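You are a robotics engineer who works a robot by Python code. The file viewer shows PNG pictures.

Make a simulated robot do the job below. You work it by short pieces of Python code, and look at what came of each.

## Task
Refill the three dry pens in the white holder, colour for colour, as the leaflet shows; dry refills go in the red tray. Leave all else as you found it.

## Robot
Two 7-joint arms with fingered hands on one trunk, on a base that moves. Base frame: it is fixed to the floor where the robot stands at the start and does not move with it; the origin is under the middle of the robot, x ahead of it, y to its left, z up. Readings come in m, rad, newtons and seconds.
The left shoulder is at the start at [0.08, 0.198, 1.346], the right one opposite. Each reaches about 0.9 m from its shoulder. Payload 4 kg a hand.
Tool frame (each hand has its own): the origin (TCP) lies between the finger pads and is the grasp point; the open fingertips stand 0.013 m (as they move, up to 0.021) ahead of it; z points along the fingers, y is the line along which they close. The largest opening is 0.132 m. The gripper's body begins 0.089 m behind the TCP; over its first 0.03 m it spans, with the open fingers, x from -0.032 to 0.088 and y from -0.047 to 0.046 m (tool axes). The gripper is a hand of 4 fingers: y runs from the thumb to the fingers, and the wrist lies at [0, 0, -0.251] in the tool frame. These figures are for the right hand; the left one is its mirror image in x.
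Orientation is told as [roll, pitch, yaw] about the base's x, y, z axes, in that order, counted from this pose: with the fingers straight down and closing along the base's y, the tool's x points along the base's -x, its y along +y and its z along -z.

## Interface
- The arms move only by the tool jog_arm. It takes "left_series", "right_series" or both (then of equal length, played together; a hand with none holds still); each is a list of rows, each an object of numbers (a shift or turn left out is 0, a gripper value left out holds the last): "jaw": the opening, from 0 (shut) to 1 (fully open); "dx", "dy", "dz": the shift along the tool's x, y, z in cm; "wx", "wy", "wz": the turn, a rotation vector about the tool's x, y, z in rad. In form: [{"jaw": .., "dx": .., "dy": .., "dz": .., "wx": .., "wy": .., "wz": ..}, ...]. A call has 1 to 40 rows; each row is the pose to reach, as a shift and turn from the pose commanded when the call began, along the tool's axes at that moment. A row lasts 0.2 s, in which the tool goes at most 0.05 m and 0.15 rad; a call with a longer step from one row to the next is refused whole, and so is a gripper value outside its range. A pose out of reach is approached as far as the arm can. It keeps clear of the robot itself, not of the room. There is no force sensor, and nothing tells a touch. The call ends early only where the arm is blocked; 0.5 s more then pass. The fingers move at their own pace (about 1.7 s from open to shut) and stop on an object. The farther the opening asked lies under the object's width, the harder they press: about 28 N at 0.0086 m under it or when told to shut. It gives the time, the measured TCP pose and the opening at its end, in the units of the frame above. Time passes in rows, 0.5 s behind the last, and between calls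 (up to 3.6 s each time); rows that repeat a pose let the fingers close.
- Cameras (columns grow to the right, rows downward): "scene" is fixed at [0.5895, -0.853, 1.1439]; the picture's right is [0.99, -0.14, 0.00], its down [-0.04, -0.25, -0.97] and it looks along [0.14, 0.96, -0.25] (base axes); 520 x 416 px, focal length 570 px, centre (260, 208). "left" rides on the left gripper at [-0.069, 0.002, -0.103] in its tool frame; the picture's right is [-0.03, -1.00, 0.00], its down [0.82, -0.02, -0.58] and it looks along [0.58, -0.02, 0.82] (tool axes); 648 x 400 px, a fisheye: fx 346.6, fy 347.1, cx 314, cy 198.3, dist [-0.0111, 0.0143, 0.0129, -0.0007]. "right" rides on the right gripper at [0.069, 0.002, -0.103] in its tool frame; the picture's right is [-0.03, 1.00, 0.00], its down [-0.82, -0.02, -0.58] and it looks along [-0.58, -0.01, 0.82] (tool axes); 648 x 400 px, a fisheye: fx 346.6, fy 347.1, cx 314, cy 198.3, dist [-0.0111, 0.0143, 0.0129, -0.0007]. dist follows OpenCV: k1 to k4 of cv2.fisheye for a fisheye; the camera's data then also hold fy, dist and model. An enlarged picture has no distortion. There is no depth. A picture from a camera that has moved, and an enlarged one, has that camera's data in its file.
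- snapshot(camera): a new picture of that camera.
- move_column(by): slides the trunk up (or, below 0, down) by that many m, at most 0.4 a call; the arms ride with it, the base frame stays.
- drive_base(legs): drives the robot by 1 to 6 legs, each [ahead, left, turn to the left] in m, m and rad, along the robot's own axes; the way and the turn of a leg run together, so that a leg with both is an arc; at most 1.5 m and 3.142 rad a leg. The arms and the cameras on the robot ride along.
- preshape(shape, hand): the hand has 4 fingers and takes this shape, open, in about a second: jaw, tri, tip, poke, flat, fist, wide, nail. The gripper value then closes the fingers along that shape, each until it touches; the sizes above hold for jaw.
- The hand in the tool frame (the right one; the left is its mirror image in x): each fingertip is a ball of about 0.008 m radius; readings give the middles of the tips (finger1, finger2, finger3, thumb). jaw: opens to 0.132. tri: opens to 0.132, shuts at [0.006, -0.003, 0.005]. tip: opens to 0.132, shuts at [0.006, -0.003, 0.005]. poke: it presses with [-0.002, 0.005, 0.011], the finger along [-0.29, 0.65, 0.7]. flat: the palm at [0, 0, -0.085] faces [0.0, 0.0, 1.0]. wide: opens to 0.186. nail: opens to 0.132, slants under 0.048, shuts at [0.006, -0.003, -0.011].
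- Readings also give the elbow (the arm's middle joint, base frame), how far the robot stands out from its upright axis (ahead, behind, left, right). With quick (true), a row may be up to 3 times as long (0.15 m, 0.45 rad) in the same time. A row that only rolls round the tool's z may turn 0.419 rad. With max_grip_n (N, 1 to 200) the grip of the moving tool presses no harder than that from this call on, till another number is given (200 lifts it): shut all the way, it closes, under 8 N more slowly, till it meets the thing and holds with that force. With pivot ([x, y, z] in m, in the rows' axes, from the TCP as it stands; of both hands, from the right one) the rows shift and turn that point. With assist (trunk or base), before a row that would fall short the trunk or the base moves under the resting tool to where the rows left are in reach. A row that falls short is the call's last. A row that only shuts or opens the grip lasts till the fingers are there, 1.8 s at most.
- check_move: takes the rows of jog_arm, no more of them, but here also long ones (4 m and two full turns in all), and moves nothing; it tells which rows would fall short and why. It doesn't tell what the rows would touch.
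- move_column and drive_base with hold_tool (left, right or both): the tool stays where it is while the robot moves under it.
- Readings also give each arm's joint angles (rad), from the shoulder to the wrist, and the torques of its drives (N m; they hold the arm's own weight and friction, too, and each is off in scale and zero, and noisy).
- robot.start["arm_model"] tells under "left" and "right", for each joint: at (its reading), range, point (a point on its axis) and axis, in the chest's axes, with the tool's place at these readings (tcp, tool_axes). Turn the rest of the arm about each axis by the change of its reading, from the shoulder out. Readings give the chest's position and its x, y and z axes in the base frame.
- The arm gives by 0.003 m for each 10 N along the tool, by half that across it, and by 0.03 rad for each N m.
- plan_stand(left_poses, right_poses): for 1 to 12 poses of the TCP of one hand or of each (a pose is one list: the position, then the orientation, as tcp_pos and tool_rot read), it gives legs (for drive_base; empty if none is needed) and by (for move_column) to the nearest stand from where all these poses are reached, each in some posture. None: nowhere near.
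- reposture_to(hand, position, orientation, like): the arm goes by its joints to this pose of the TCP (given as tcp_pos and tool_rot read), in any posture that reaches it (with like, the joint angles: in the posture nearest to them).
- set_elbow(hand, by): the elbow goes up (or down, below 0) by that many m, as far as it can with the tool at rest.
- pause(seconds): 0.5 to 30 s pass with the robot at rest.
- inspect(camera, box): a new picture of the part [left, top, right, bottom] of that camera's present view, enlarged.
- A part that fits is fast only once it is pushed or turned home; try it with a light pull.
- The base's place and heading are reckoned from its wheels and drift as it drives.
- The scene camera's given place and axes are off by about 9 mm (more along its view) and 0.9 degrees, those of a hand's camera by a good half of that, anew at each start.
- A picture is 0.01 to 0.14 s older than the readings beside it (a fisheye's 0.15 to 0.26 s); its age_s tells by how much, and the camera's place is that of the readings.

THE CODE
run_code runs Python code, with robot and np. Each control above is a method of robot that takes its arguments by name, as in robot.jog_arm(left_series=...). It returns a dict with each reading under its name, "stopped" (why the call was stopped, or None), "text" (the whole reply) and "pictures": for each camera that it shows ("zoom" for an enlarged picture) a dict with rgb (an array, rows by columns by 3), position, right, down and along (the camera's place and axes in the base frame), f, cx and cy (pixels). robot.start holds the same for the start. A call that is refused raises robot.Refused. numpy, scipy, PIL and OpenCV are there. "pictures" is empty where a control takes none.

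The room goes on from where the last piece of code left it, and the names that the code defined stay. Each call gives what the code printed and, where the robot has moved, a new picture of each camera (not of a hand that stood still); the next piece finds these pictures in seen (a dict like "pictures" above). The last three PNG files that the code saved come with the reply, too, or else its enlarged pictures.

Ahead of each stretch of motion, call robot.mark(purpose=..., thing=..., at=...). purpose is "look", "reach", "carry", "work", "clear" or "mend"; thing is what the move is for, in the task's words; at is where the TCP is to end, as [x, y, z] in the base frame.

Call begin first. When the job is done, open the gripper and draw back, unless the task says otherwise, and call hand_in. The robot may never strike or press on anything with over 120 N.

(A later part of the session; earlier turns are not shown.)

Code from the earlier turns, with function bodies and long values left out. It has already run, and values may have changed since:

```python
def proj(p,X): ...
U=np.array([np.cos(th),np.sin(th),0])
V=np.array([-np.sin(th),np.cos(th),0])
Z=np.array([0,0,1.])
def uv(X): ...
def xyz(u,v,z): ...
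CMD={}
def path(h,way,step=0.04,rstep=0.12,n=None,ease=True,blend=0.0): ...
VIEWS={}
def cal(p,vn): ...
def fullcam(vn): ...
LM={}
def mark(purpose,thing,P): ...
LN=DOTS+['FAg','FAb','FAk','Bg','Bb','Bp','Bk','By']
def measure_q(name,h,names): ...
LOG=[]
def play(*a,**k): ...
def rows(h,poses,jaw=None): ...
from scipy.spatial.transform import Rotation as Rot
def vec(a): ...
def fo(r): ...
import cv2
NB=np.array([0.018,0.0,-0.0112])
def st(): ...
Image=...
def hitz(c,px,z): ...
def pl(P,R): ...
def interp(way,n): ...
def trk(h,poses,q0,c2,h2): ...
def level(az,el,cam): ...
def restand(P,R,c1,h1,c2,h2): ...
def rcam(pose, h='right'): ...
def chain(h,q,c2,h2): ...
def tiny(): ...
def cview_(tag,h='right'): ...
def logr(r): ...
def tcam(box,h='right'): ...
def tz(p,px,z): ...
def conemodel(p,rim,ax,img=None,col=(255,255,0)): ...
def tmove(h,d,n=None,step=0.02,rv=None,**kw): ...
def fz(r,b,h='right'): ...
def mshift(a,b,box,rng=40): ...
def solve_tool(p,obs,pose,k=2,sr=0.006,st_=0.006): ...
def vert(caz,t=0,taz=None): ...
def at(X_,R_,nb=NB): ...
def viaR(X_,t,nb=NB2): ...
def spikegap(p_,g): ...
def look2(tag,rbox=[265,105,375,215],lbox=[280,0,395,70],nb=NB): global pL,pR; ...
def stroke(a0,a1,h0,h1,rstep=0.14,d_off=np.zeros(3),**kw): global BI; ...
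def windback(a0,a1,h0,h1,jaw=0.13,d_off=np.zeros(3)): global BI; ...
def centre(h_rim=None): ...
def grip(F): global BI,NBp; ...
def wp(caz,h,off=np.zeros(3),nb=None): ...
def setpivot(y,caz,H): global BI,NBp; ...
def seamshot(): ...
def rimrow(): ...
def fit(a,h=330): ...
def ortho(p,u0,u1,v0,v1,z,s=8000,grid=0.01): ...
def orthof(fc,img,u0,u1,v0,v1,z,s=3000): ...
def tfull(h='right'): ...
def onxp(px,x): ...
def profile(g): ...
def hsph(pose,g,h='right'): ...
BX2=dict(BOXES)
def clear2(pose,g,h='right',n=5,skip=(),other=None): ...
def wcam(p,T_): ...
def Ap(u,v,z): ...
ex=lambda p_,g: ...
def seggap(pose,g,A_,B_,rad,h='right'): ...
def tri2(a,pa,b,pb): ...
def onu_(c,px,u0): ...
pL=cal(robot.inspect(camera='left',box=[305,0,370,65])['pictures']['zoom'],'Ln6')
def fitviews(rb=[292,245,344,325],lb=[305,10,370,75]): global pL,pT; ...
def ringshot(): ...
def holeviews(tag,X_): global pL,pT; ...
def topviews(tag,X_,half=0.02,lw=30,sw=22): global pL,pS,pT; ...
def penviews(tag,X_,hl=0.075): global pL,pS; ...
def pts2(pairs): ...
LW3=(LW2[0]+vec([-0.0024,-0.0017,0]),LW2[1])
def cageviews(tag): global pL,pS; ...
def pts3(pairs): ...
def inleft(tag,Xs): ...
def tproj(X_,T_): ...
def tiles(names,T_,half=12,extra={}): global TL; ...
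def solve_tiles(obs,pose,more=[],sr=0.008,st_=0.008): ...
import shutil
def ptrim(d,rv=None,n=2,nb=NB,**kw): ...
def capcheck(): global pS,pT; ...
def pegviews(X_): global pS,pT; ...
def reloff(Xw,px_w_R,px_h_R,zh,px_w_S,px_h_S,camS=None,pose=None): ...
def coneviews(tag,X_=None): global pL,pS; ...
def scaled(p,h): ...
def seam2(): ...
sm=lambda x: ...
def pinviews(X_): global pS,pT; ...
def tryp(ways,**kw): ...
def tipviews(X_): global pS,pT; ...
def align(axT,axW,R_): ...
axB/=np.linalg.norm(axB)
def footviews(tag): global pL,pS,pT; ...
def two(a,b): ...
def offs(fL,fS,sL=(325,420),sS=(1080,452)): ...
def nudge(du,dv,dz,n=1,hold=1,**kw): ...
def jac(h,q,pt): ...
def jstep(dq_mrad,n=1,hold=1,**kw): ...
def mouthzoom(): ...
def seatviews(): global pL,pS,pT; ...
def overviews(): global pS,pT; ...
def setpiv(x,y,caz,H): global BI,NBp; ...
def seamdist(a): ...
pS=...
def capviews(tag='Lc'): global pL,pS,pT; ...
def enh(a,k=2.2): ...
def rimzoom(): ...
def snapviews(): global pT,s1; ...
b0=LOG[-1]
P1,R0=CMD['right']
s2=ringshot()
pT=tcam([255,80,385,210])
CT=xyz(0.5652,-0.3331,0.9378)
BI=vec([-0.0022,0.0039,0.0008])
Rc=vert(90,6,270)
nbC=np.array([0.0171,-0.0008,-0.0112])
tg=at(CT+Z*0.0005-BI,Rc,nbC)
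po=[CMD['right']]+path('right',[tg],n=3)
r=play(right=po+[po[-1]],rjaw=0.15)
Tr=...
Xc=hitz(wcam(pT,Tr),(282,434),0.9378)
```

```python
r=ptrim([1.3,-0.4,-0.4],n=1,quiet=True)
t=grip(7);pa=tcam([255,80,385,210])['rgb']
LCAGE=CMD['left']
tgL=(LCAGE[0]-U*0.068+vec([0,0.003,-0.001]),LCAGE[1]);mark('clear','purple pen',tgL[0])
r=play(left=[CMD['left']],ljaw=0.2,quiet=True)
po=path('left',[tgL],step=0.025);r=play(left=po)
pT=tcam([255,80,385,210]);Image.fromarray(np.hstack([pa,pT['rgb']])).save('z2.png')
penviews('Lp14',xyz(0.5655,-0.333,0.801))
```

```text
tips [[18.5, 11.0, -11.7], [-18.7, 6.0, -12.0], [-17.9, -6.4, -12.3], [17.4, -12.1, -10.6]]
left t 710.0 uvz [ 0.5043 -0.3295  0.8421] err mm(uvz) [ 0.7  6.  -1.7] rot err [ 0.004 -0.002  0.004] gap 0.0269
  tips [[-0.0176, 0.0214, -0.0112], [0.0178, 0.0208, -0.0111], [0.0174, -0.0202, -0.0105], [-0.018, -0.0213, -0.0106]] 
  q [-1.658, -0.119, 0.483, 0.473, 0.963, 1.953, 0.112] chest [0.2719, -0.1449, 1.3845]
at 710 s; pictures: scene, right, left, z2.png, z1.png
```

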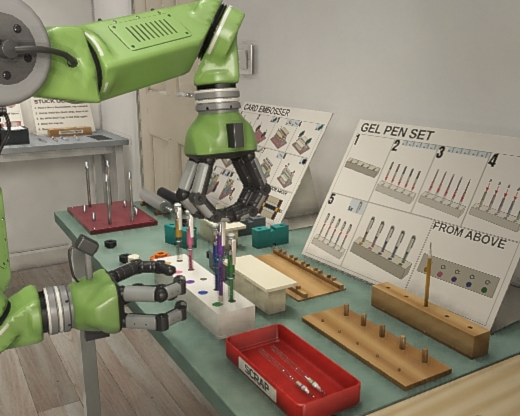

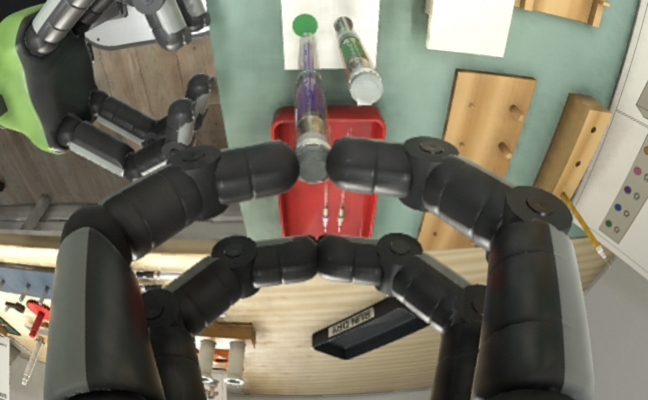

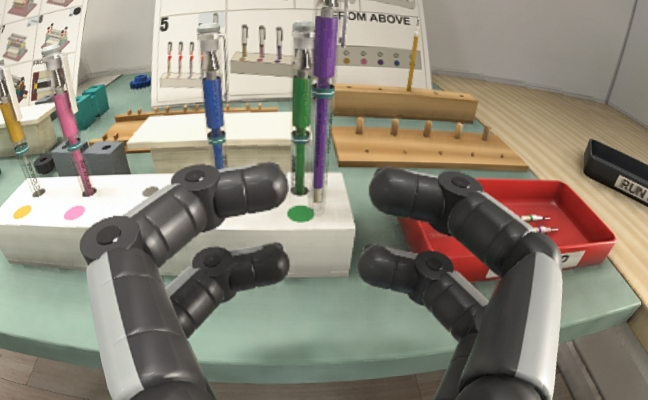

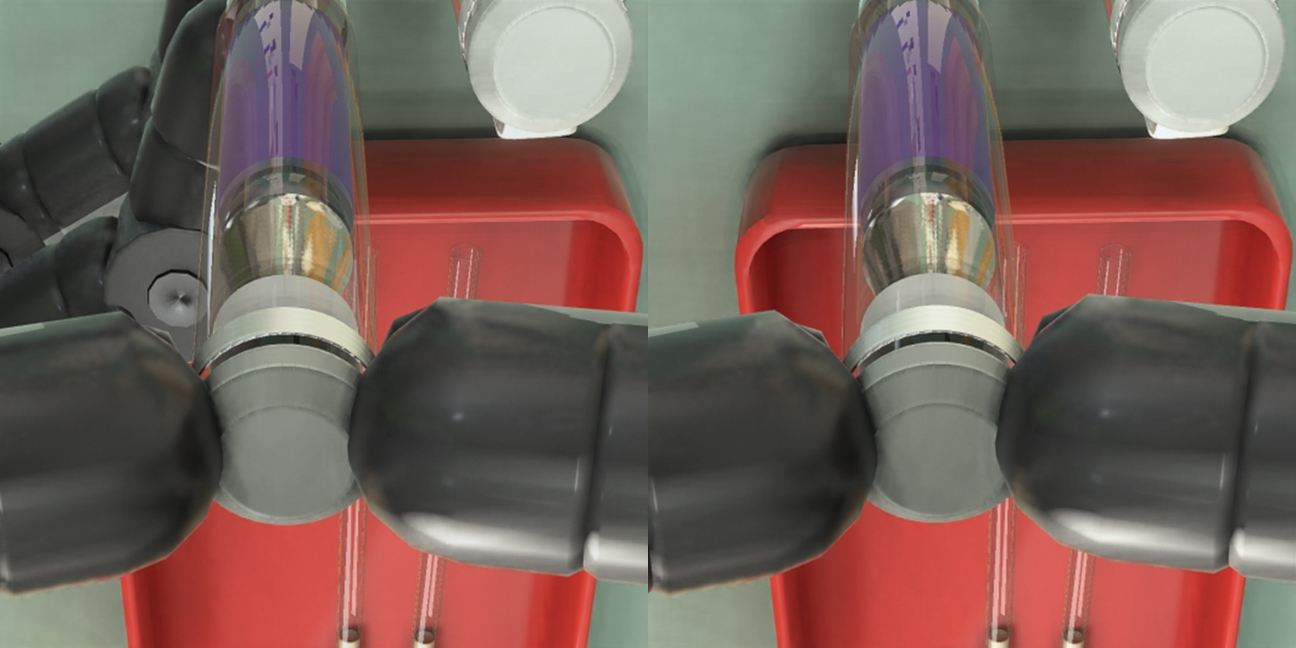

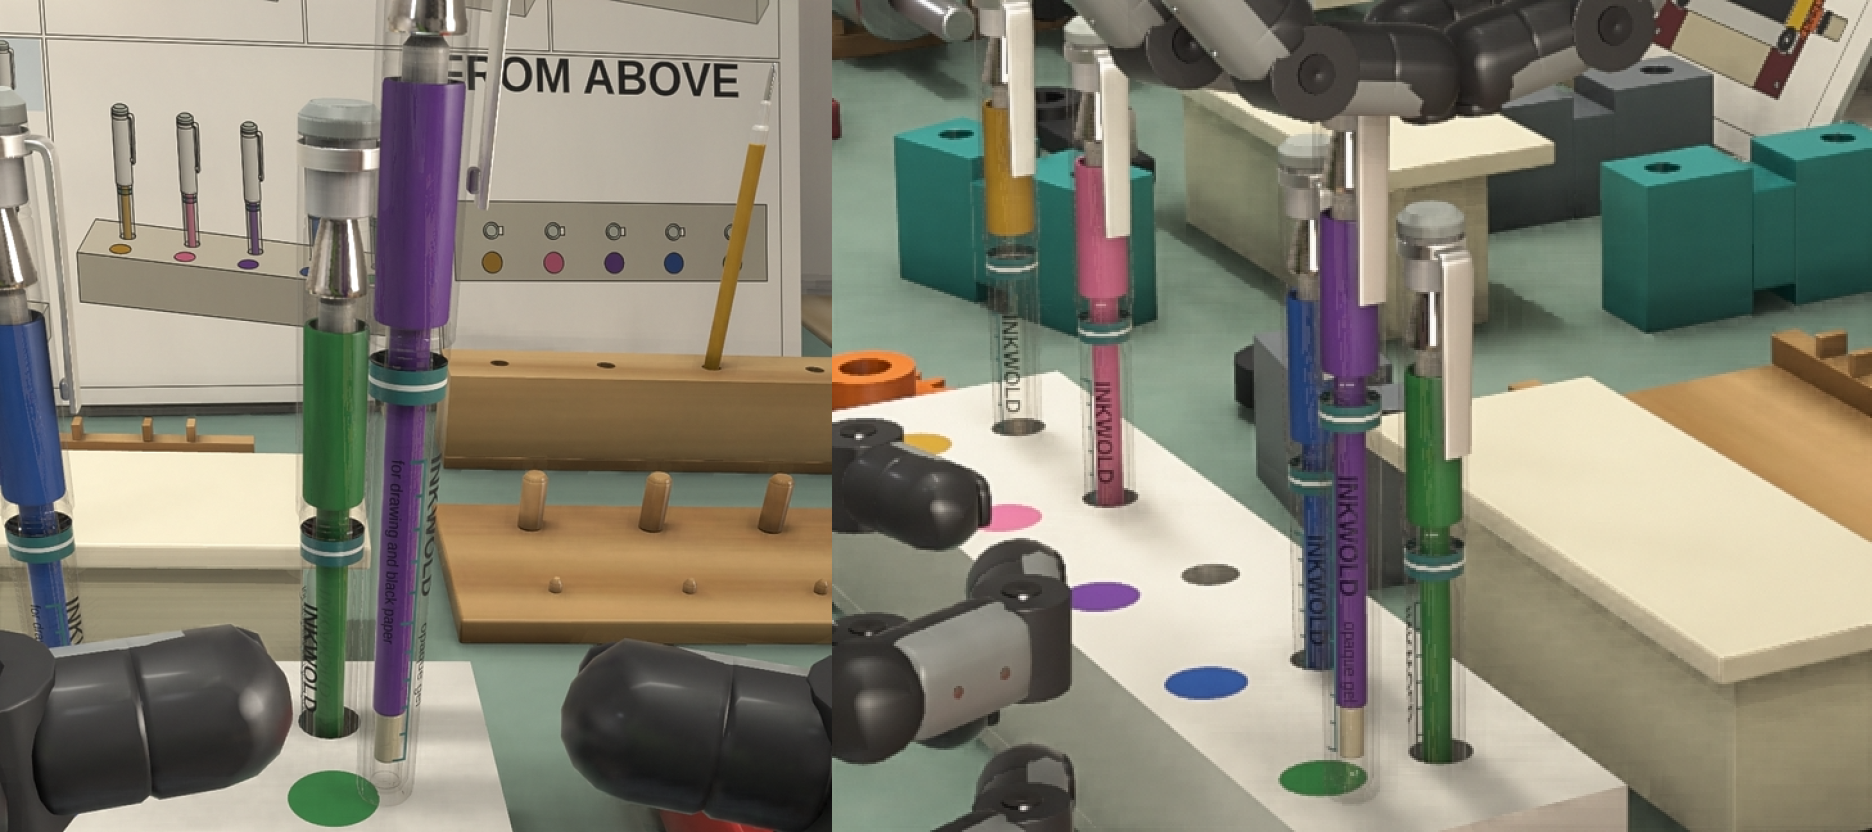

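```python
Xs=pts2([((386.5,757),(1352,751)),((425,81),(1347,214))])
ax=Xs[1]-Xs[0];ax/=np.linalg.norm(ax);print('axis',np.round([ax@U,ax@V],4));FT=Xs[0]-ax*(Xs[0][2]-0.8008);print('foot',uv(FT))
P1,R0=CMD['right'];pfT=R0.T@(FT-BI-P1);axT=-R0.T@ax;print(pfT*1000,axT)
Rh=align(axT,-Z,R0)
BIk=vec([-0.002,0.0039,0.0008])
tg=at(LM['holep']+Z*0.004-BIk,Rh,pfT)
way=[at(FT+Z*0.010+vec([-0.004,0.004,0])-BI,Rh,pfT),at(xyz(0.5605,-0.29,0.812)-BI,Rh,pfT),at(xyz(0.5615,-0.236,0.811)-BI,Rh,pfT),at(xyz(0.578,-0.2235,0.809)-BI,Rh,pfT),tg]
po=path('right',way,step=0.014,blend=0.7)
c2,h2,q=st();Q,E=trk('right',po,q['right'],c2,h2);print(len(po),E.max(),Q[-1].round(2))
print([uv(p+R_@pfT+BI).round(3).tolist() for p,R_ in po])
LF=VIEWS['Lp14']['fit'];print([seggap(LF,27,p+R_@pfT+BI,p+R_@NB+BI,0.0062,'left') for p,R_ in po])
print(robot.check_move(right_series=rows('right',po))['text'].split('\n')[0][:200]);tiny()
```

```text
[ 0.5632 -0.3318  0.8086] 0.45
[ 0.5642 -0.3322  0.9087] 0.73
axis [ 0.0099 -0.004 ]
foot [ 0.5631 -0.3318  0.8008]
[ 31.4897  -2.4828 125.8079] [ 0.1085 -0.0099  0.9941]
12 7.042645740097558e-07 [-0.63 -0.5   1.41  0.84  0.72 -2.27  1.41]
[[0.562, -0.331, 0.803], [0.56, -0.326, 0.808], [0.56, -0.315, 0.811], [0.56, -0.301, 0.812], [0.561, -0.287, 0.812], [0.561, -0.273, 0.812], [0.561, -0.259, 0.811], [0.561, -0.245, 0.811], [0.566, -0.233, 0.81], [0.576, -0.226, 0.809], [0.583, -0.223, 0.806], [0.586, -0.223, 0.805]]
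[51.3, 48.0, 44.5, 44.8, 48.2, 54.2, 61.1, 68.1, 78.5, 91.2, 98.7, 100.8]
every row is in reach
at 710 s; pictures: scene, z0.png
```

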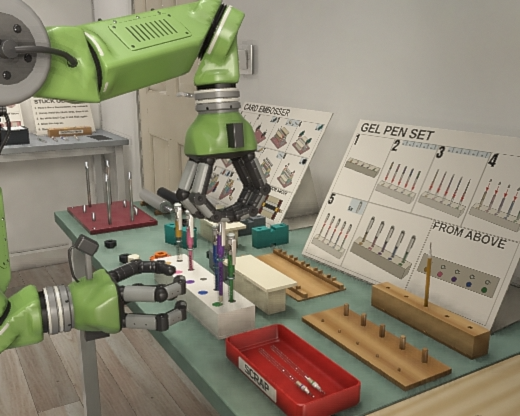

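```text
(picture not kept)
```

```python
mark('carry','purple pen',tg[0]-Z*0.036)
r=play(right=po+[po[-1]])
def holeviews2(tag,X_):
    global pL,pS,pT
    measure_q(tag,'left',LN);VIEWS[tag]['use']=False
    q=proj(fullcam(tag),X_);pL=cal(robot.inspect(camera='left',box=[max(0,int(q[0])-24),int(q[1])-34,int(q[0])+24,int(q[1])+14])['pictures']['zoom'],tag)
    q=proj(fullcam('S'),X_);pS=scaled(cal(robot.inspect(camera='scene',box=[int(q[0])-15,int(q[1])-24,int(q[0])+15,int(q[1])+10])['pictures']['zoom'],'S'),648)
    pT=tcam([285,10,335,60]);Image.fromarray(np.hstack([pL['rgb'],pS['rgb'],pT['rgb'][:,100:550]])).save('z1.png')
holeviews2('Lp15',LM['holep'])
```

```text
right t 712.8 uvz [ 0.5884 -0.2394  0.9333] err mm(uvz) [-1.   5.4  1. ] rot err [-0.002 -0.01  -0.001] gap 0.0033
  tips [[0.0172, 0.0095, -0.0097], [-0.0187, 0.006, -0.012], [-0.0179, -0.0064, -0.0123], [0.0174, -0.0121, -0.0106]] 
  q [-0.648, -0.525, 1.44, 0.831, 0.702, -2.251, 1.417] chest [0.2721, -0.1443, 1.3845]
at 713 s; pictures: scene, right, z1.png
```

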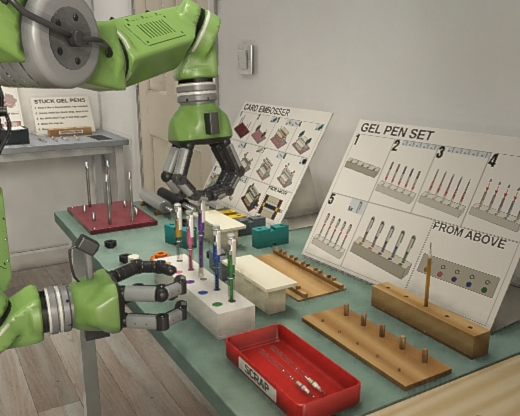

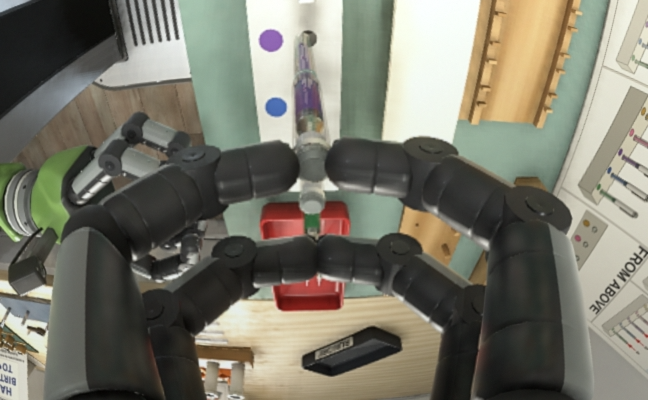

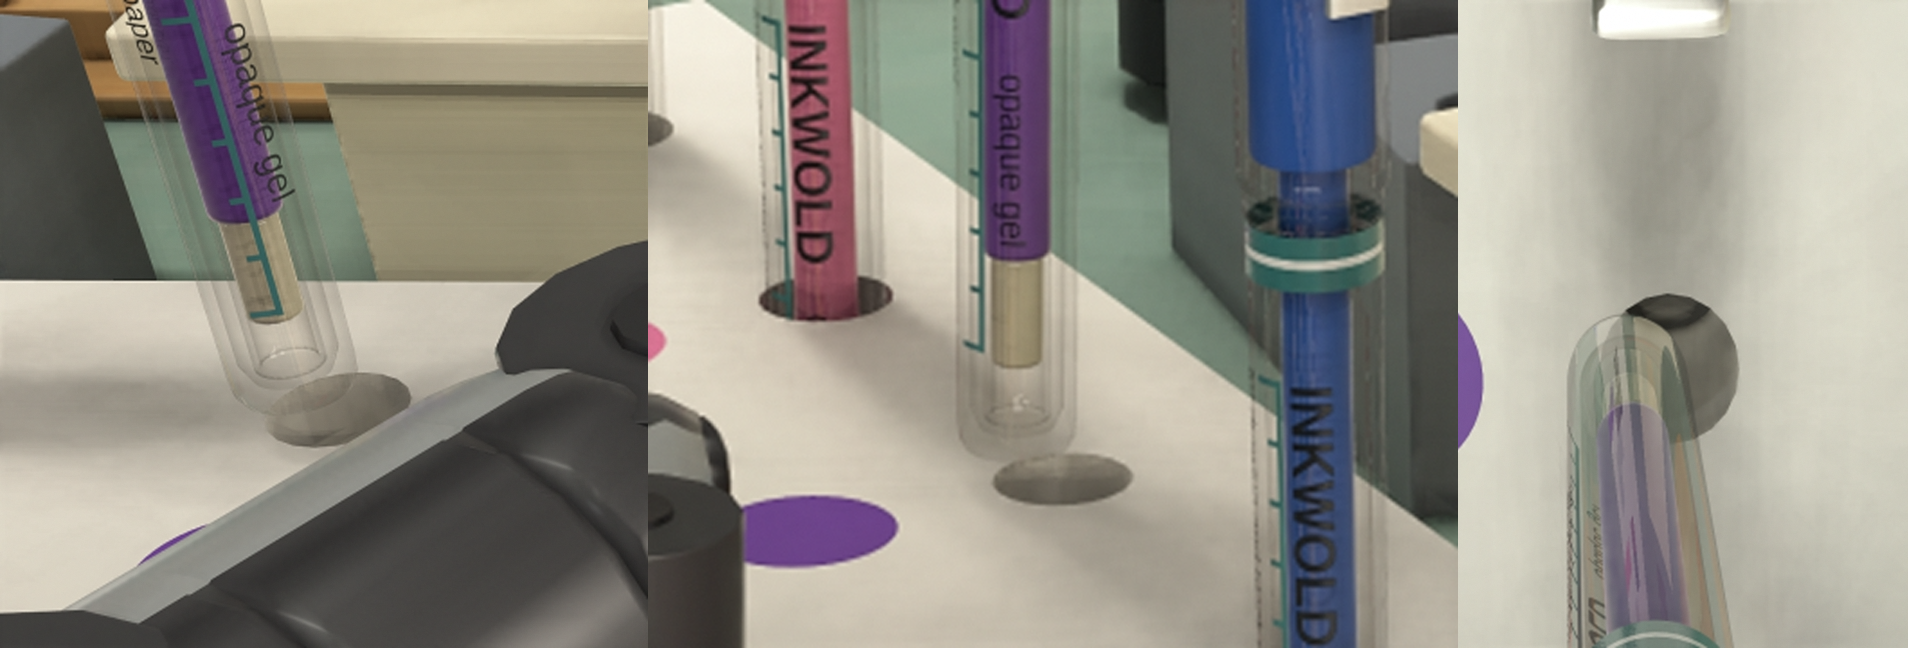

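```python
def holeoff(fL,fS,hL,hS):
    Xf,e1=two(fL,fS);Xh,e2=two(hL,hS);d=Xf-Xh;print('refill foot minus hole',np.round([d@U*1e3,d@V*1e3,d[2]*1e3],2),e1,e2,uv(Xh));return d
d_=holeoff((290,362),(1017,416),(339,409),(1063,478))
print('foot in tool',tz(pT,(1625-1358,378),0.122)*1000,pfT*1000)
```

```text
refill foot minus hole [-3.26  1.32  6.38] 1.22 0.08 [ 0.5863 -0.2231  0.8003]
foot in tool [ 33.1469  -7.7127 122.    ] [ 31.4897  -2.4828 125.8079]
at 713 s; pictures: none, as the robot has not moved
```

```python
P1,R0=CMD['right'];pf=np.array([0.0325,-0.0072,0.1258]);tp_=np.array([0.0175,-0.001,-0.011])
Rn=align(pf-tp_,-Z,R0);print(Rot.from_matrix(R0.T@Rn).as_rotvec())
tg=at(P1+R0@pf-d_*[1,1,0]-Z*0.001,Rn,pf);print('top moves',((tg[0]+Rn@tp_)-(P1+R0@tp_))@np.c_[U,V,Z]*1000)
po=path('right',[tg],n=3);r=play(right=po+[po[-1]])
holeviews2('Lp15',LM['holep'])
```

```text
[-0.0349 -0.0005  0.0038]
top moves [-1.5842 -1.2444 -0.9149]
right t 713.7 uvz [ 0.5861 -0.2422  0.9301] err mm(uvz) [-2.   3.9 -1.3] rot err [-0.005 -0.009 -0.005] gap 0.0033
  tips [[0.0172, 0.0095, -0.0097], [-0.0187, 0.006, -0.012], [-0.0179, -0.0064, -0.0123], [0.0174, -0.0121, -0.0106]] 
  q [-0.658, -0.56, 1.431, 0.878, 0.658, -2.217, 1.405] chest [0.2721, -0.1444, 1.3845]
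at 714 s; pictures: scene, z1.png
```

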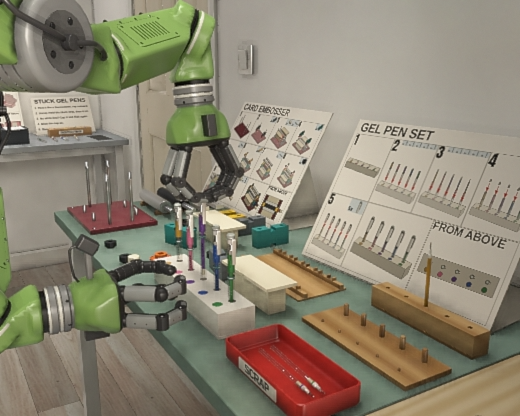

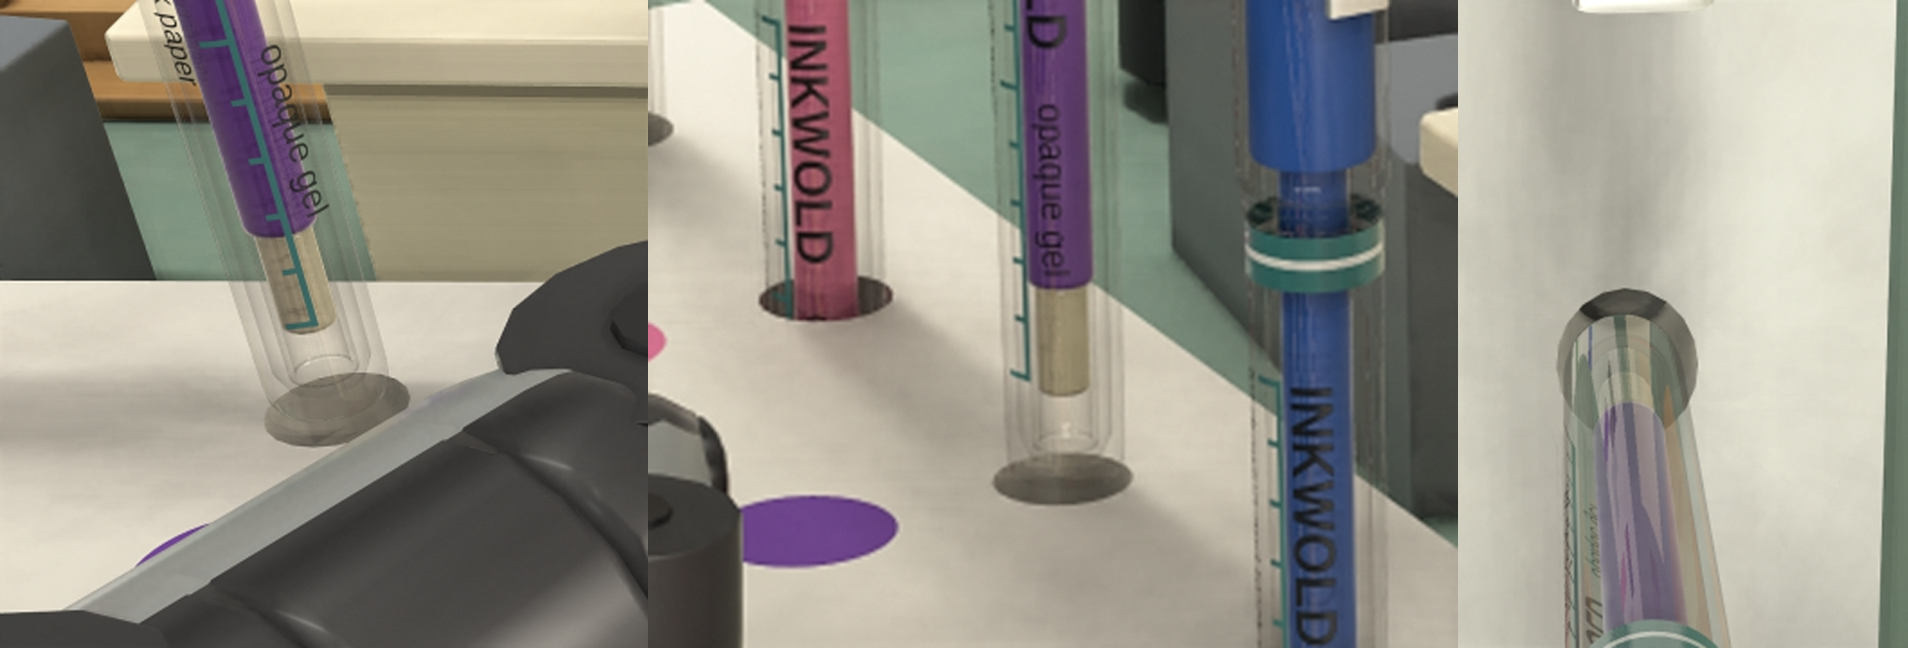

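```python
d_=holeoff((325,371),(1066,444),(337,409),(1063,478))
P1,R0=CMD['right'];b0=LOG[-1];dl=-d_*[1,1,0]*0.8
r=play(right=[(P1+dl-Z*z/1000,R0) for z in (1.5,4,7)]);print(fz(r,b0))
holeviews2('Lp15',LM['holep'])
```

```text
refill foot minus hole [0.7  0.42 3.15] 0.8 0.09 [ 0.5863 -0.223   0.8003]
right t 714.7 uvz [ 0.5861 -0.2418  0.9242] err mm(uvz) [-1.5  4.5 -0.2] rot err [-0.005 -0.009 -0.005] gap 0.0033
  tips [[0.0172, 0.0095, -0.0097], [-0.0187, 0.006, -0.012], [-0.0179, -0.0064, -0.0123], [0.0174, -0.0121, -0.0106]] 
  q [-0.658, -0.543, 1.384, 0.909, 0.656, -2.215, 1.403] chest [0.2721, -0.1443, 1.3845]
[ 0.4  -0.02  0.91 -0.98  0.09 -0.07 -0.02]
at 715 s; pictures: scene, right, z1.png
```

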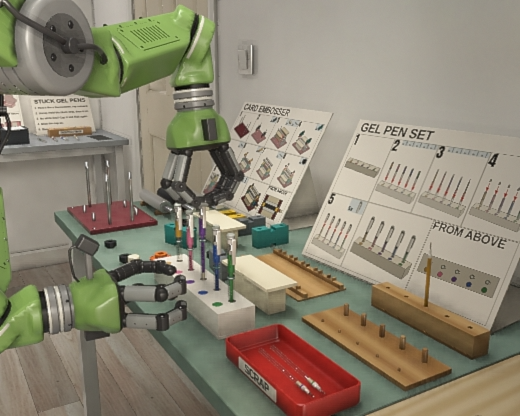

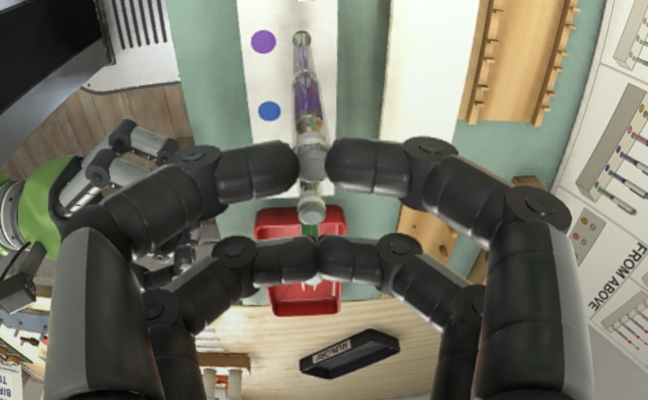

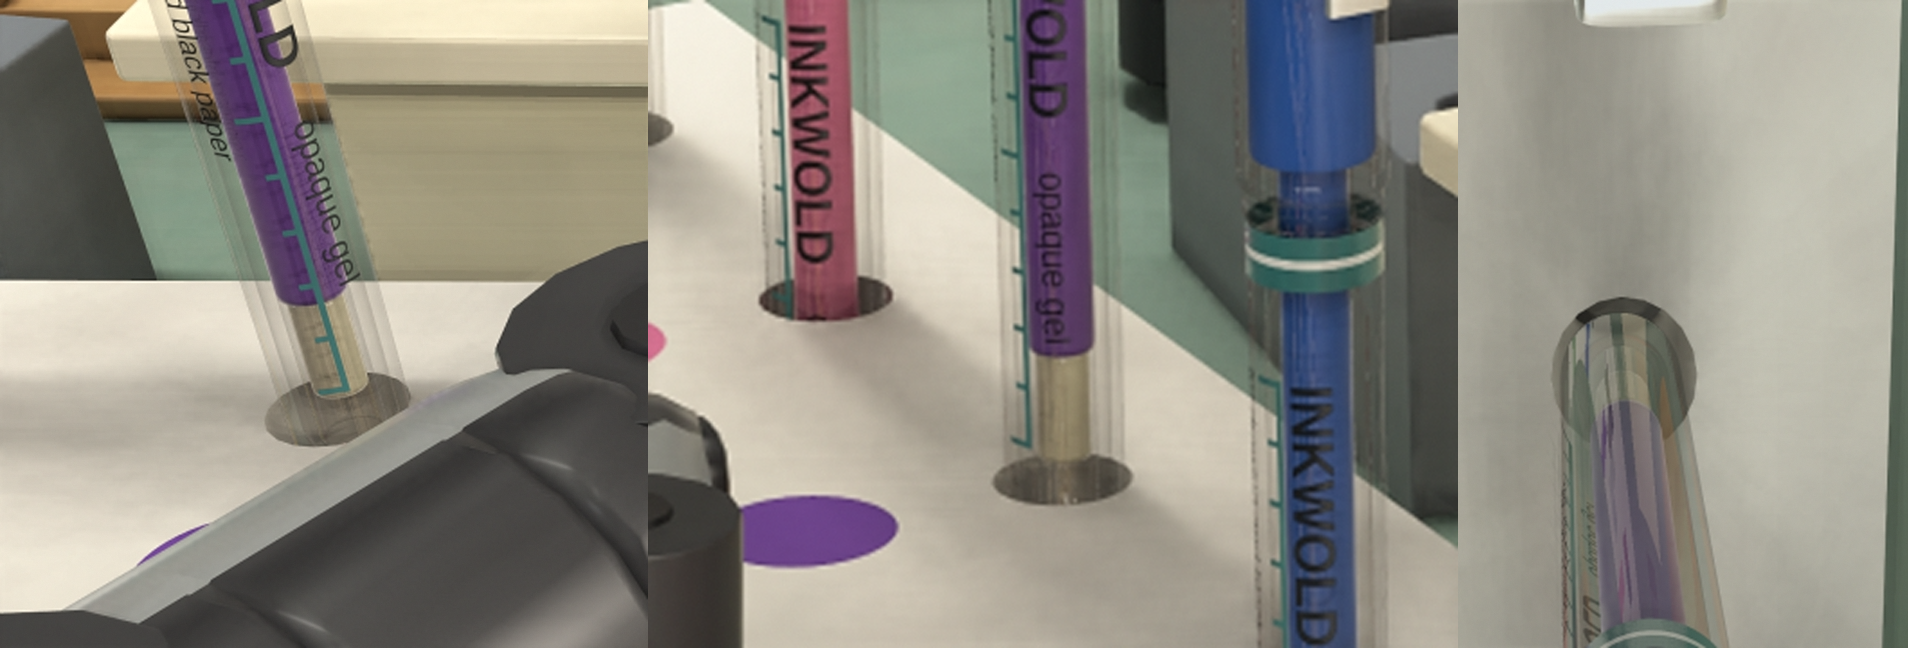

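```python
P1,R0=CMD['right']
po=path('right',[(P1-Z*0.027,R0)],step=0.009);r=play(right=po,quiet=True);print(fz(r,b0))
mark('clear','purple pen',CMD['right'][0]+Z*0.02)
r=play(right=[CMD['right']],rjaw=0.15)
pT=tcam([255,80,385,260]);Image.fromarray(pT['rgb']).save('z1.png')
P1,R0=CMD['right'];BIy=vec([-0.0012,0.0050,0.0005])
tg=at(LM['topy']+Z*0.0005-BIy,Rc,nbC)
way=[(P1+Z*0.02,R0),(tg[0]+Z*0.024+vec([0,-0.05,0]),Rc),(tg[0]+Z*0.018,Rc),tg]
po=path('right',way,step=0.016,blend=0.5)
c2,h2,q=st();Q,E=trk('right',po,q['right'],c2,h2);print(len(po),E.max(),Q[-1].round(2))
print([[seggap((p+BIy,R_),19,LM['hole'+k],LM['top'+k]-Z*0.004,0.0062) for k in 'bpky'] for p,R_ in po])
print(robot.check_move(right_series=rows('right',po))['text'].split('\n')[0][:200])
```

```text
[ 0.29 -0.05 -0.1  -0.25  0.01  0.04 -0.07]
right t 717.2 uvz [ 0.5857 -0.2422  0.8984] err mm(uvz) [-1.9  4.1  1. ] rot err [-0.005 -0.009 -0.005] gap 0.0186
  tips [[0.0173, 0.018, -0.011], [-0.0179, 0.0175, -0.011], [-0.0182, -0.0165, -0.0113], [0.0178, -0.0182, -0.0104]] 
  q [-0.658, -0.518, 1.311, 0.902, 0.609, -2.133, 1.361] chest [0.2721, -0.1443, 1.3845]
11 8.038996496339224e-07 [-0.81 -0.15  1.16  0.62  0.65 -2.11  1.5 ]
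[[13.6, 7.1, 39.2, 85.7], [20.3, 13.8, 41.9, 88.7], [29.4, 20.2, 36.7, 81.0], [39.9, 23.0, 26.0, 66.5], [52.5, 22.4, 19.5, 52.4], [65.8, 27.4, 18.9, 39.0], [79.5, 36.3, 21.6, 26.5], [93.7, 48.0, 18.1, 17.1], [103.2, 55.7, 16.9, 10.7], [102.5, 54.0, 11.6, 5.0], [102.2, 53.6, 10.2, 3.9]]
every row is in reach
at 717 s; pictures: scene, right, z1.png
```

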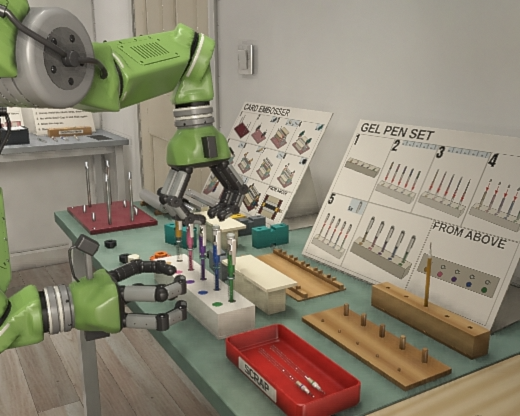

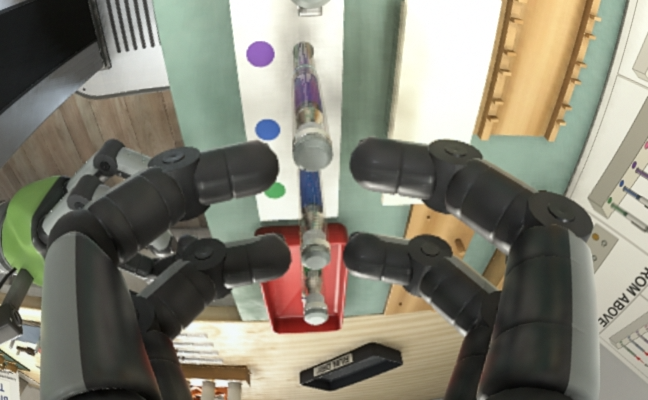

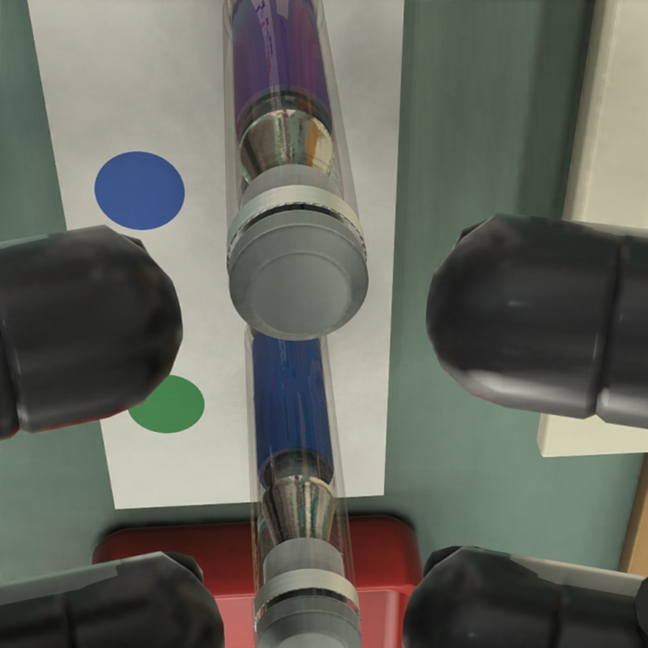

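```python
mark('reach','yellow pen',tg[0])
r=play(right=po+[po[-1]])
tiles(['doty','dotk','dotp','dotb','topk','topp','topb','cBL','cFL','gr1'],(CMD['right'][0]+BIy,CMD['right'][1]));shutil.copy('z1.png','z2.png')
pT=tcam([255,80,385,210]);Image.fromarray(pT['rgb']).save('z1.png')
```

```text
right t 719.7 uvz [ 0.5874 -0.1422  0.8928] err mm(uvz) [-1.1  4.1 -0.6] rot err [-0.003 -0.014 -0.004] gap 0.0194
  tips [[0.0173, 0.018, -0.011], [-0.0175, 0.0181, -0.0107], [-0.0182, -0.0165, -0.0113], [0.0178, -0.0182, -0.0104]] 
  q [-0.82, -0.15, 1.178, 0.599, 0.628, -2.1, 1.511] chest [0.2714, -0.1429, 1.3838]
cBL out [355.   6.]
cFL out [240.  10.]
at 720 s; pictures: scene, right, z2.png, z1.png
```

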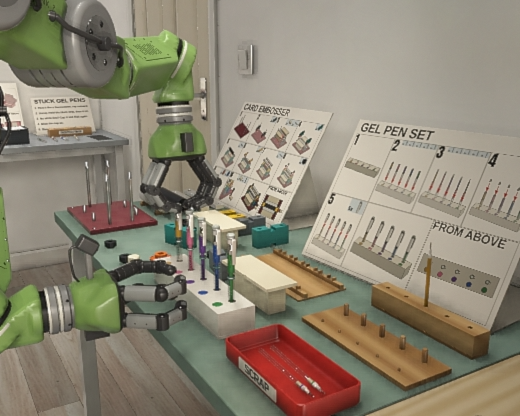

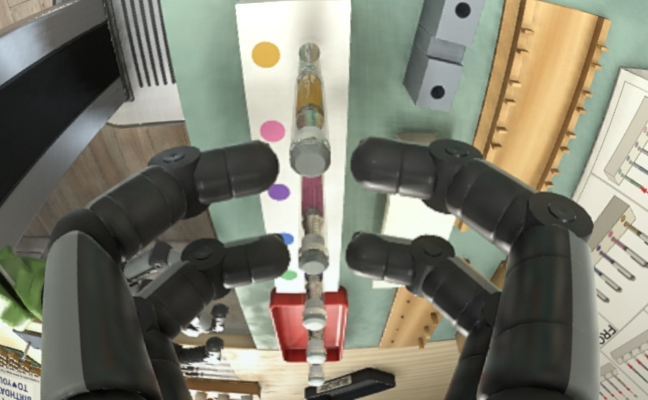

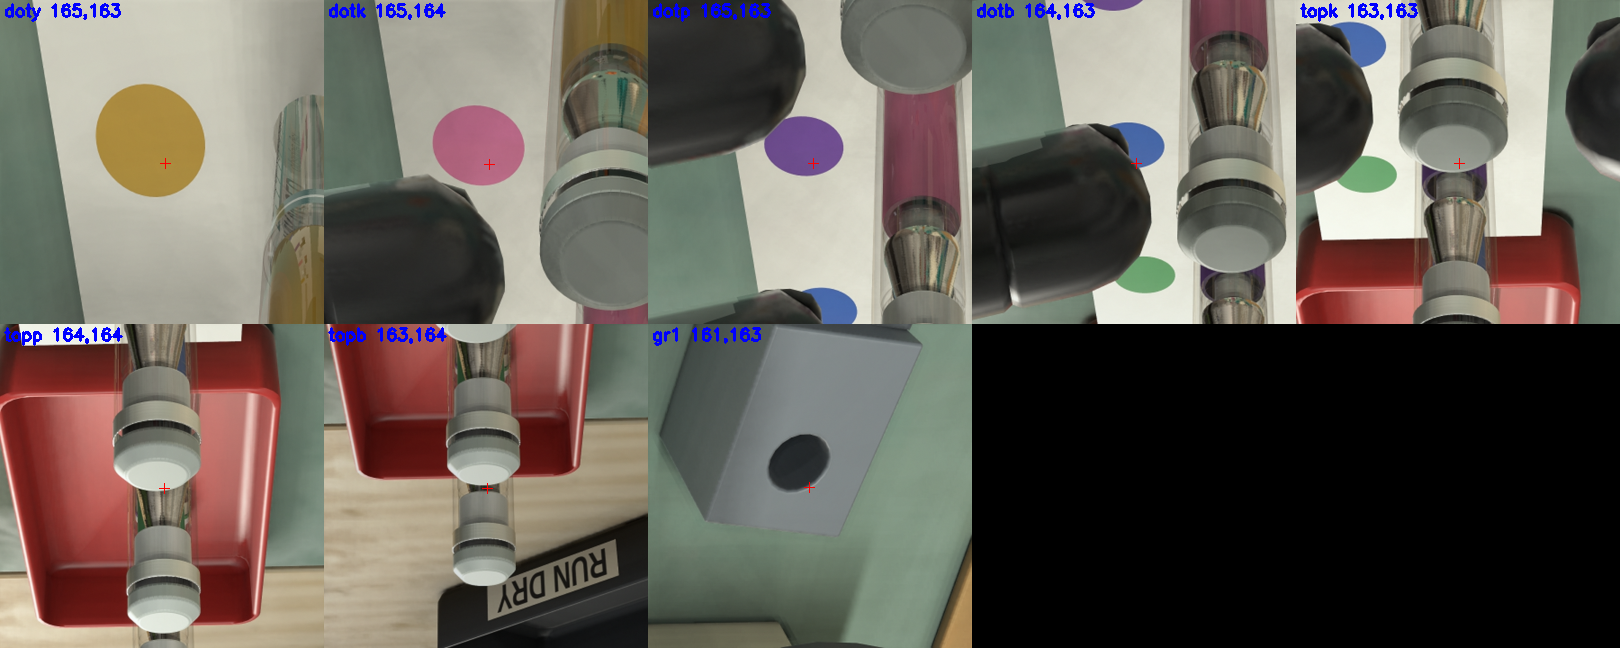

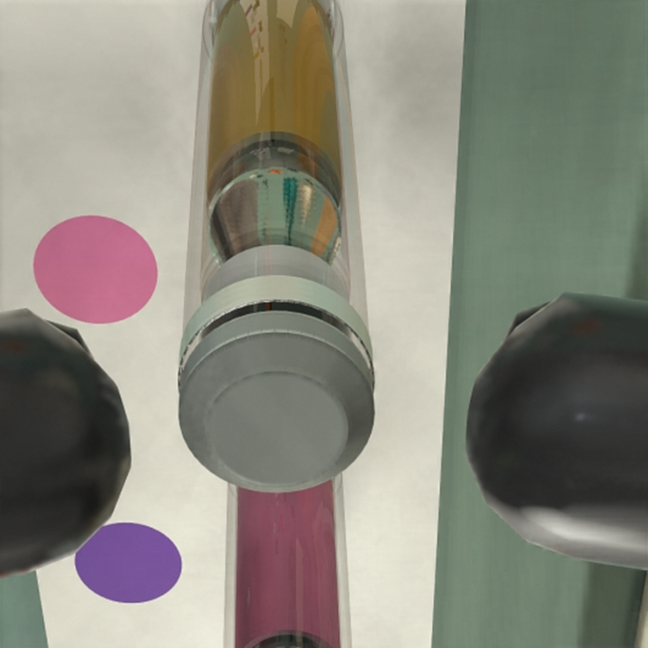

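```python
Tr=solve_tiles(dict(doty=(151,140),dotk=(154,145),dotp=(156,146),topk=(157,147),topb=(159,150),gr1=(151,138)),CMD['right'])
Xc=hitz(wcam(pT,Tr),(277,427),0.9029);print('top',uv(Xc),'tool',(Tr[1].T@(Xc-Tr[0])*1000).round(1),'at nails',(Tr[1].T@(Xc-Z*0.0075-Tr[0])*1000).round(1))
print('pink top in tool',(Tr[1].T@(LM['topk']-Tr[0])*1000).round(1));tiny()
```

```text
pinch true [ 0.5882 -0.125   0.9036] minus cmd [-0.3  2.2  0.9] rot [-0.0083 -0.0074  0.0025] res [0.22 0.14 0.42 0.5  0.16 0.47]
top [ 0.5866 -0.1245  0.9029] tool [ 18.5  -1.6 -10.6] at nails [19.4 -1.7 -3.2]
pink top in tool [-30.1  -1.9  -5.1]
at 720 s; pictures: z0.png
```

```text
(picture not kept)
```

```python
r=ptrim([1.3,-0.6,0.2],n=1,quiet=True)
t=grip(7);pa=tcam([255,80,385,210])['rgb'];b0=LOG[-1]
mark('carry','yellow pen',at(xyz(0.5652,-0.332,0.938)-BI,Rc,nbC)[0])
P1,R0=CMD['right'];r=play(right=[(P1+Z*z/1000,R0) for z in (2,7,15,25,35,42,45)]);print(fz(r,b0))
pT=tcam([255,80,385,210]);Image.fromarray(np.hstack([pa,pT['rgb']])).save('z2.png')
X_=LM['holey']+Z*0.008
measure_q('Ly0','left',LN);VIEWS['Ly0']['use']=False
q_=proj(fullcam('S'),X_);pS=scaled(cal(robot.inspect(camera='scene',box=[int(q_[0])-30,int(q_[1])-95,int(q_[0])+30,int(q_[1])+12])['pictures']['zoom'],'S'),648)
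pT=tcam([285,10,335,60]);Image.fromarray(np.hstack([pS['rgb'],pT['rgb']])).save('z1.png')
```

```text
tips [[18.3, 12.1, -10.6], [-18.2, 6.8, -11.4], [-17.8, -5.5, -11.1], [17.4, -12.4, -11.2]]
right t 723.9 uvz [ 0.5859 -0.1392  0.9375] err mm(uvz) [-2.   5.8 -0.6] rot err [-0.001 -0.013 -0.002] gap 0.003
  tips [[0.0183, 0.0121, -0.0106], [-0.0182, 0.0068, -0.0114], [-0.0178, -0.0055, -0.0111], [0.0174, -0.0124, -0.0112]] 
  q [-0.827, -0.188, 1.319, 0.578, 0.707, -2.231, 1.59] chest [0.2713, -0.1428, 1.3838]
[ 0.32  0.49  0.1  -0.03  0.04 -0.11  0.02]
at 724 s; pictures: scene, right, z2.png, z1.png
```

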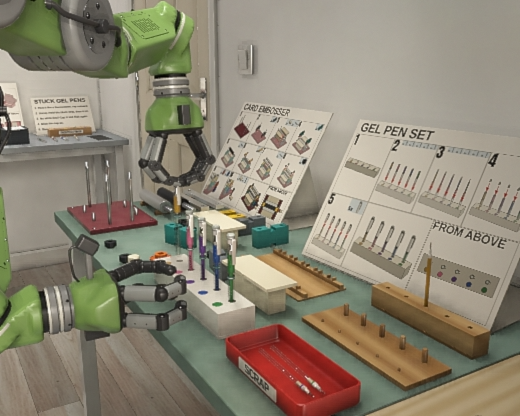

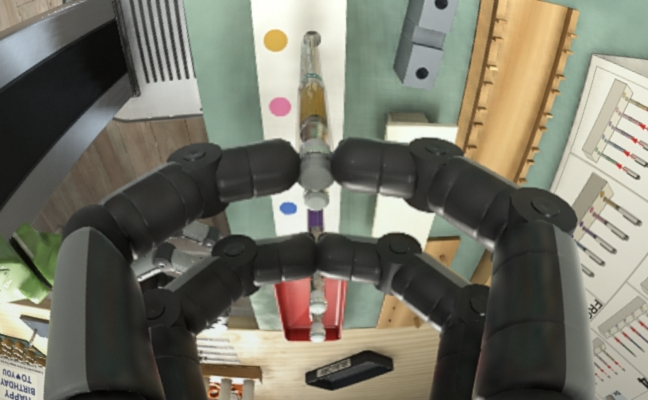

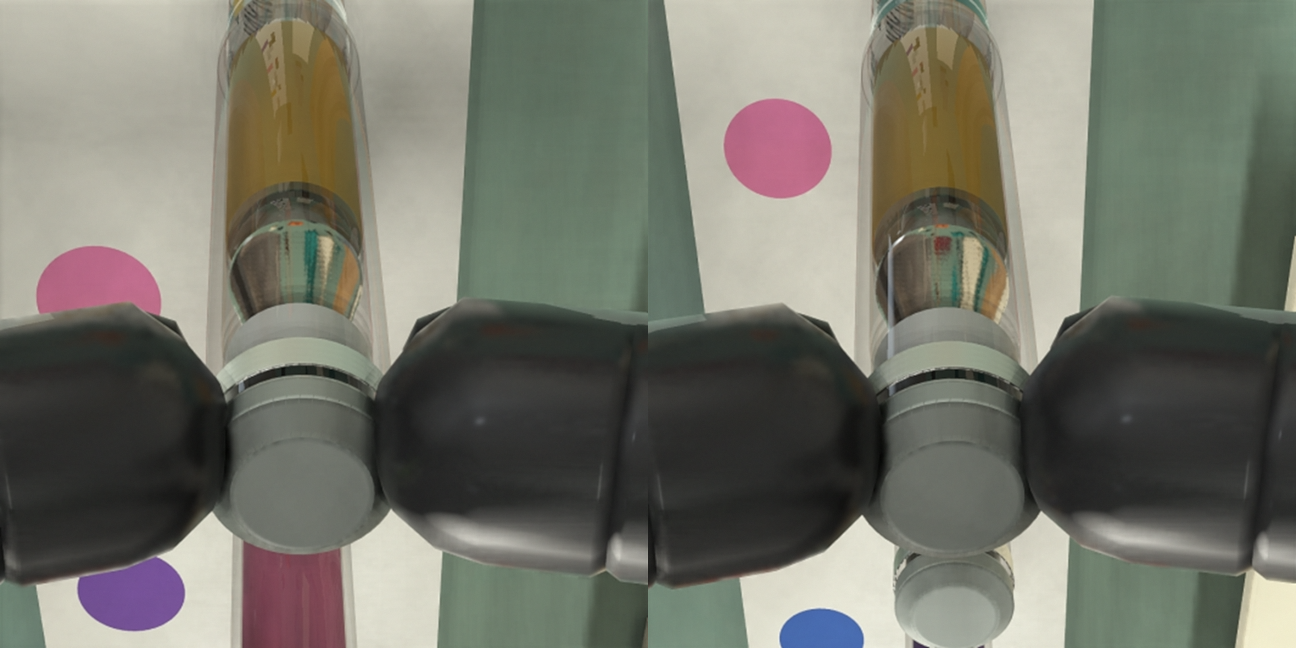

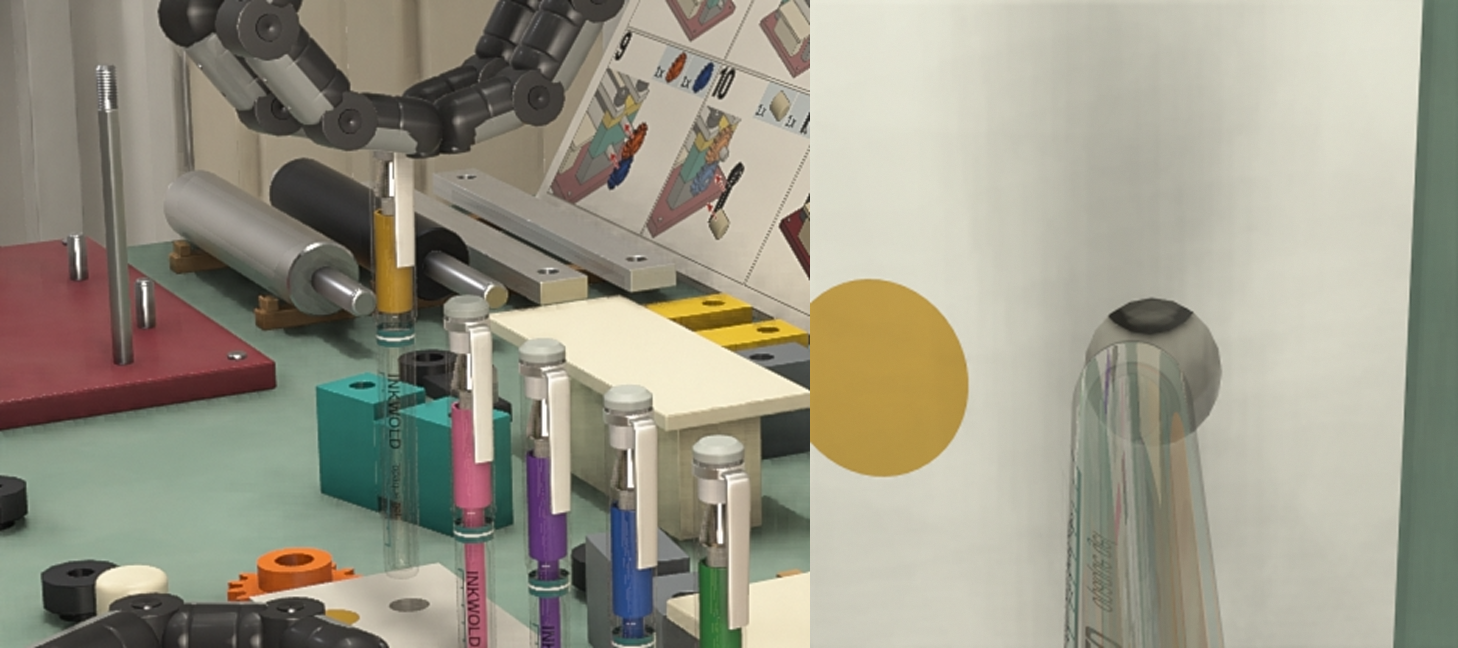

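```python
tp_=np.array([0.015,-0.0002,-0.0105]);pf=tz(pT,(321,402),0.121);pf=tp_+(pf-tp_)/np.linalg.norm(pf-tp_)*0.137;print(pf*1000)
P1,R0=CMD['right'];Rh=align(pf-tp_,-Z,R0)@Rot.from_rotvec([0.002,0.008,0]).as_matrix();print(Rot.from_matrix(R0.T@Rh).as_rotvec())
BI=vec([-0.0018,0.0036,0.0005]);WP=xyz(0.5648,-0.3322,0.8006)
tg=at(WP+Z*0.004-BI,Rh,pf)
way=[at(xyz(0.566,-0.128,0.811)-BI,Rh,pf),at(xyz(0.5605,-0.15,0.812)-BI,Rh,pf),at(xyz(0.5605,-0.30,0.811)-BI,Rh,pf),tg]
po=path('right',way,step=0.018,blend=0.6)
print([uv(p+R_@pf+BI).round(3).tolist() for p,R_ in po])
print(min(seggap(LF,27,p+R_@pf+BI,p+R_@NB+BI,0.0062,'left') for p,R_ in po))
print(robot.check_move(right_series=rows('right',po))['text'].split('\n')[0][:200])
r=play(right=po+[po[-1]])
penviews('Ly1',WP)
```

```text
[ 31.9648  -3.3805 125.4083]
[-0.0211 -0.0115  0.0024]
[[0.58, -0.123, 0.811], [0.574, -0.126, 0.811], [0.566, -0.134, 0.811], [0.561, -0.15, 0.812], [0.561, -0.167, 0.812], [0.561, -0.185, 0.812], [0.561, -0.203, 0.812], [0.56, -0.22, 0.812], [0.561, -0.238, 0.811], [0.56, -0.256, 0.811], [0.56, -0.273, 0.811], [0.561, -0.291, 0.811], [0.562, -0.308, 0.809], [0.563, -0.321, 0.807], [0.564, -0.33, 0.805], [0.565, -0.332, 0.805]]
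45.9
every row is in reach
right t 727.5 uvz [ 0.5668 -0.3487  0.933 ] err mm(uvz) [-0.5  4.3  0.6] rot err [ 0.001 -0.013 -0.002] gap 0.003
  tips [[0.0183, 0.0121, -0.0106], [-0.0182, 0.0068, -0.0114], [-0.0178, -0.0055, -0.0111], [0.0174, -0.0124, -0.0112]] 
  q [-0.405, -0.888, 1.52, 1.115, 0.649, -2.197, 1.14] chest [0.2716, -0.1428, 1.3849]
at 728 s; pictures: scene, right, z1.png
```

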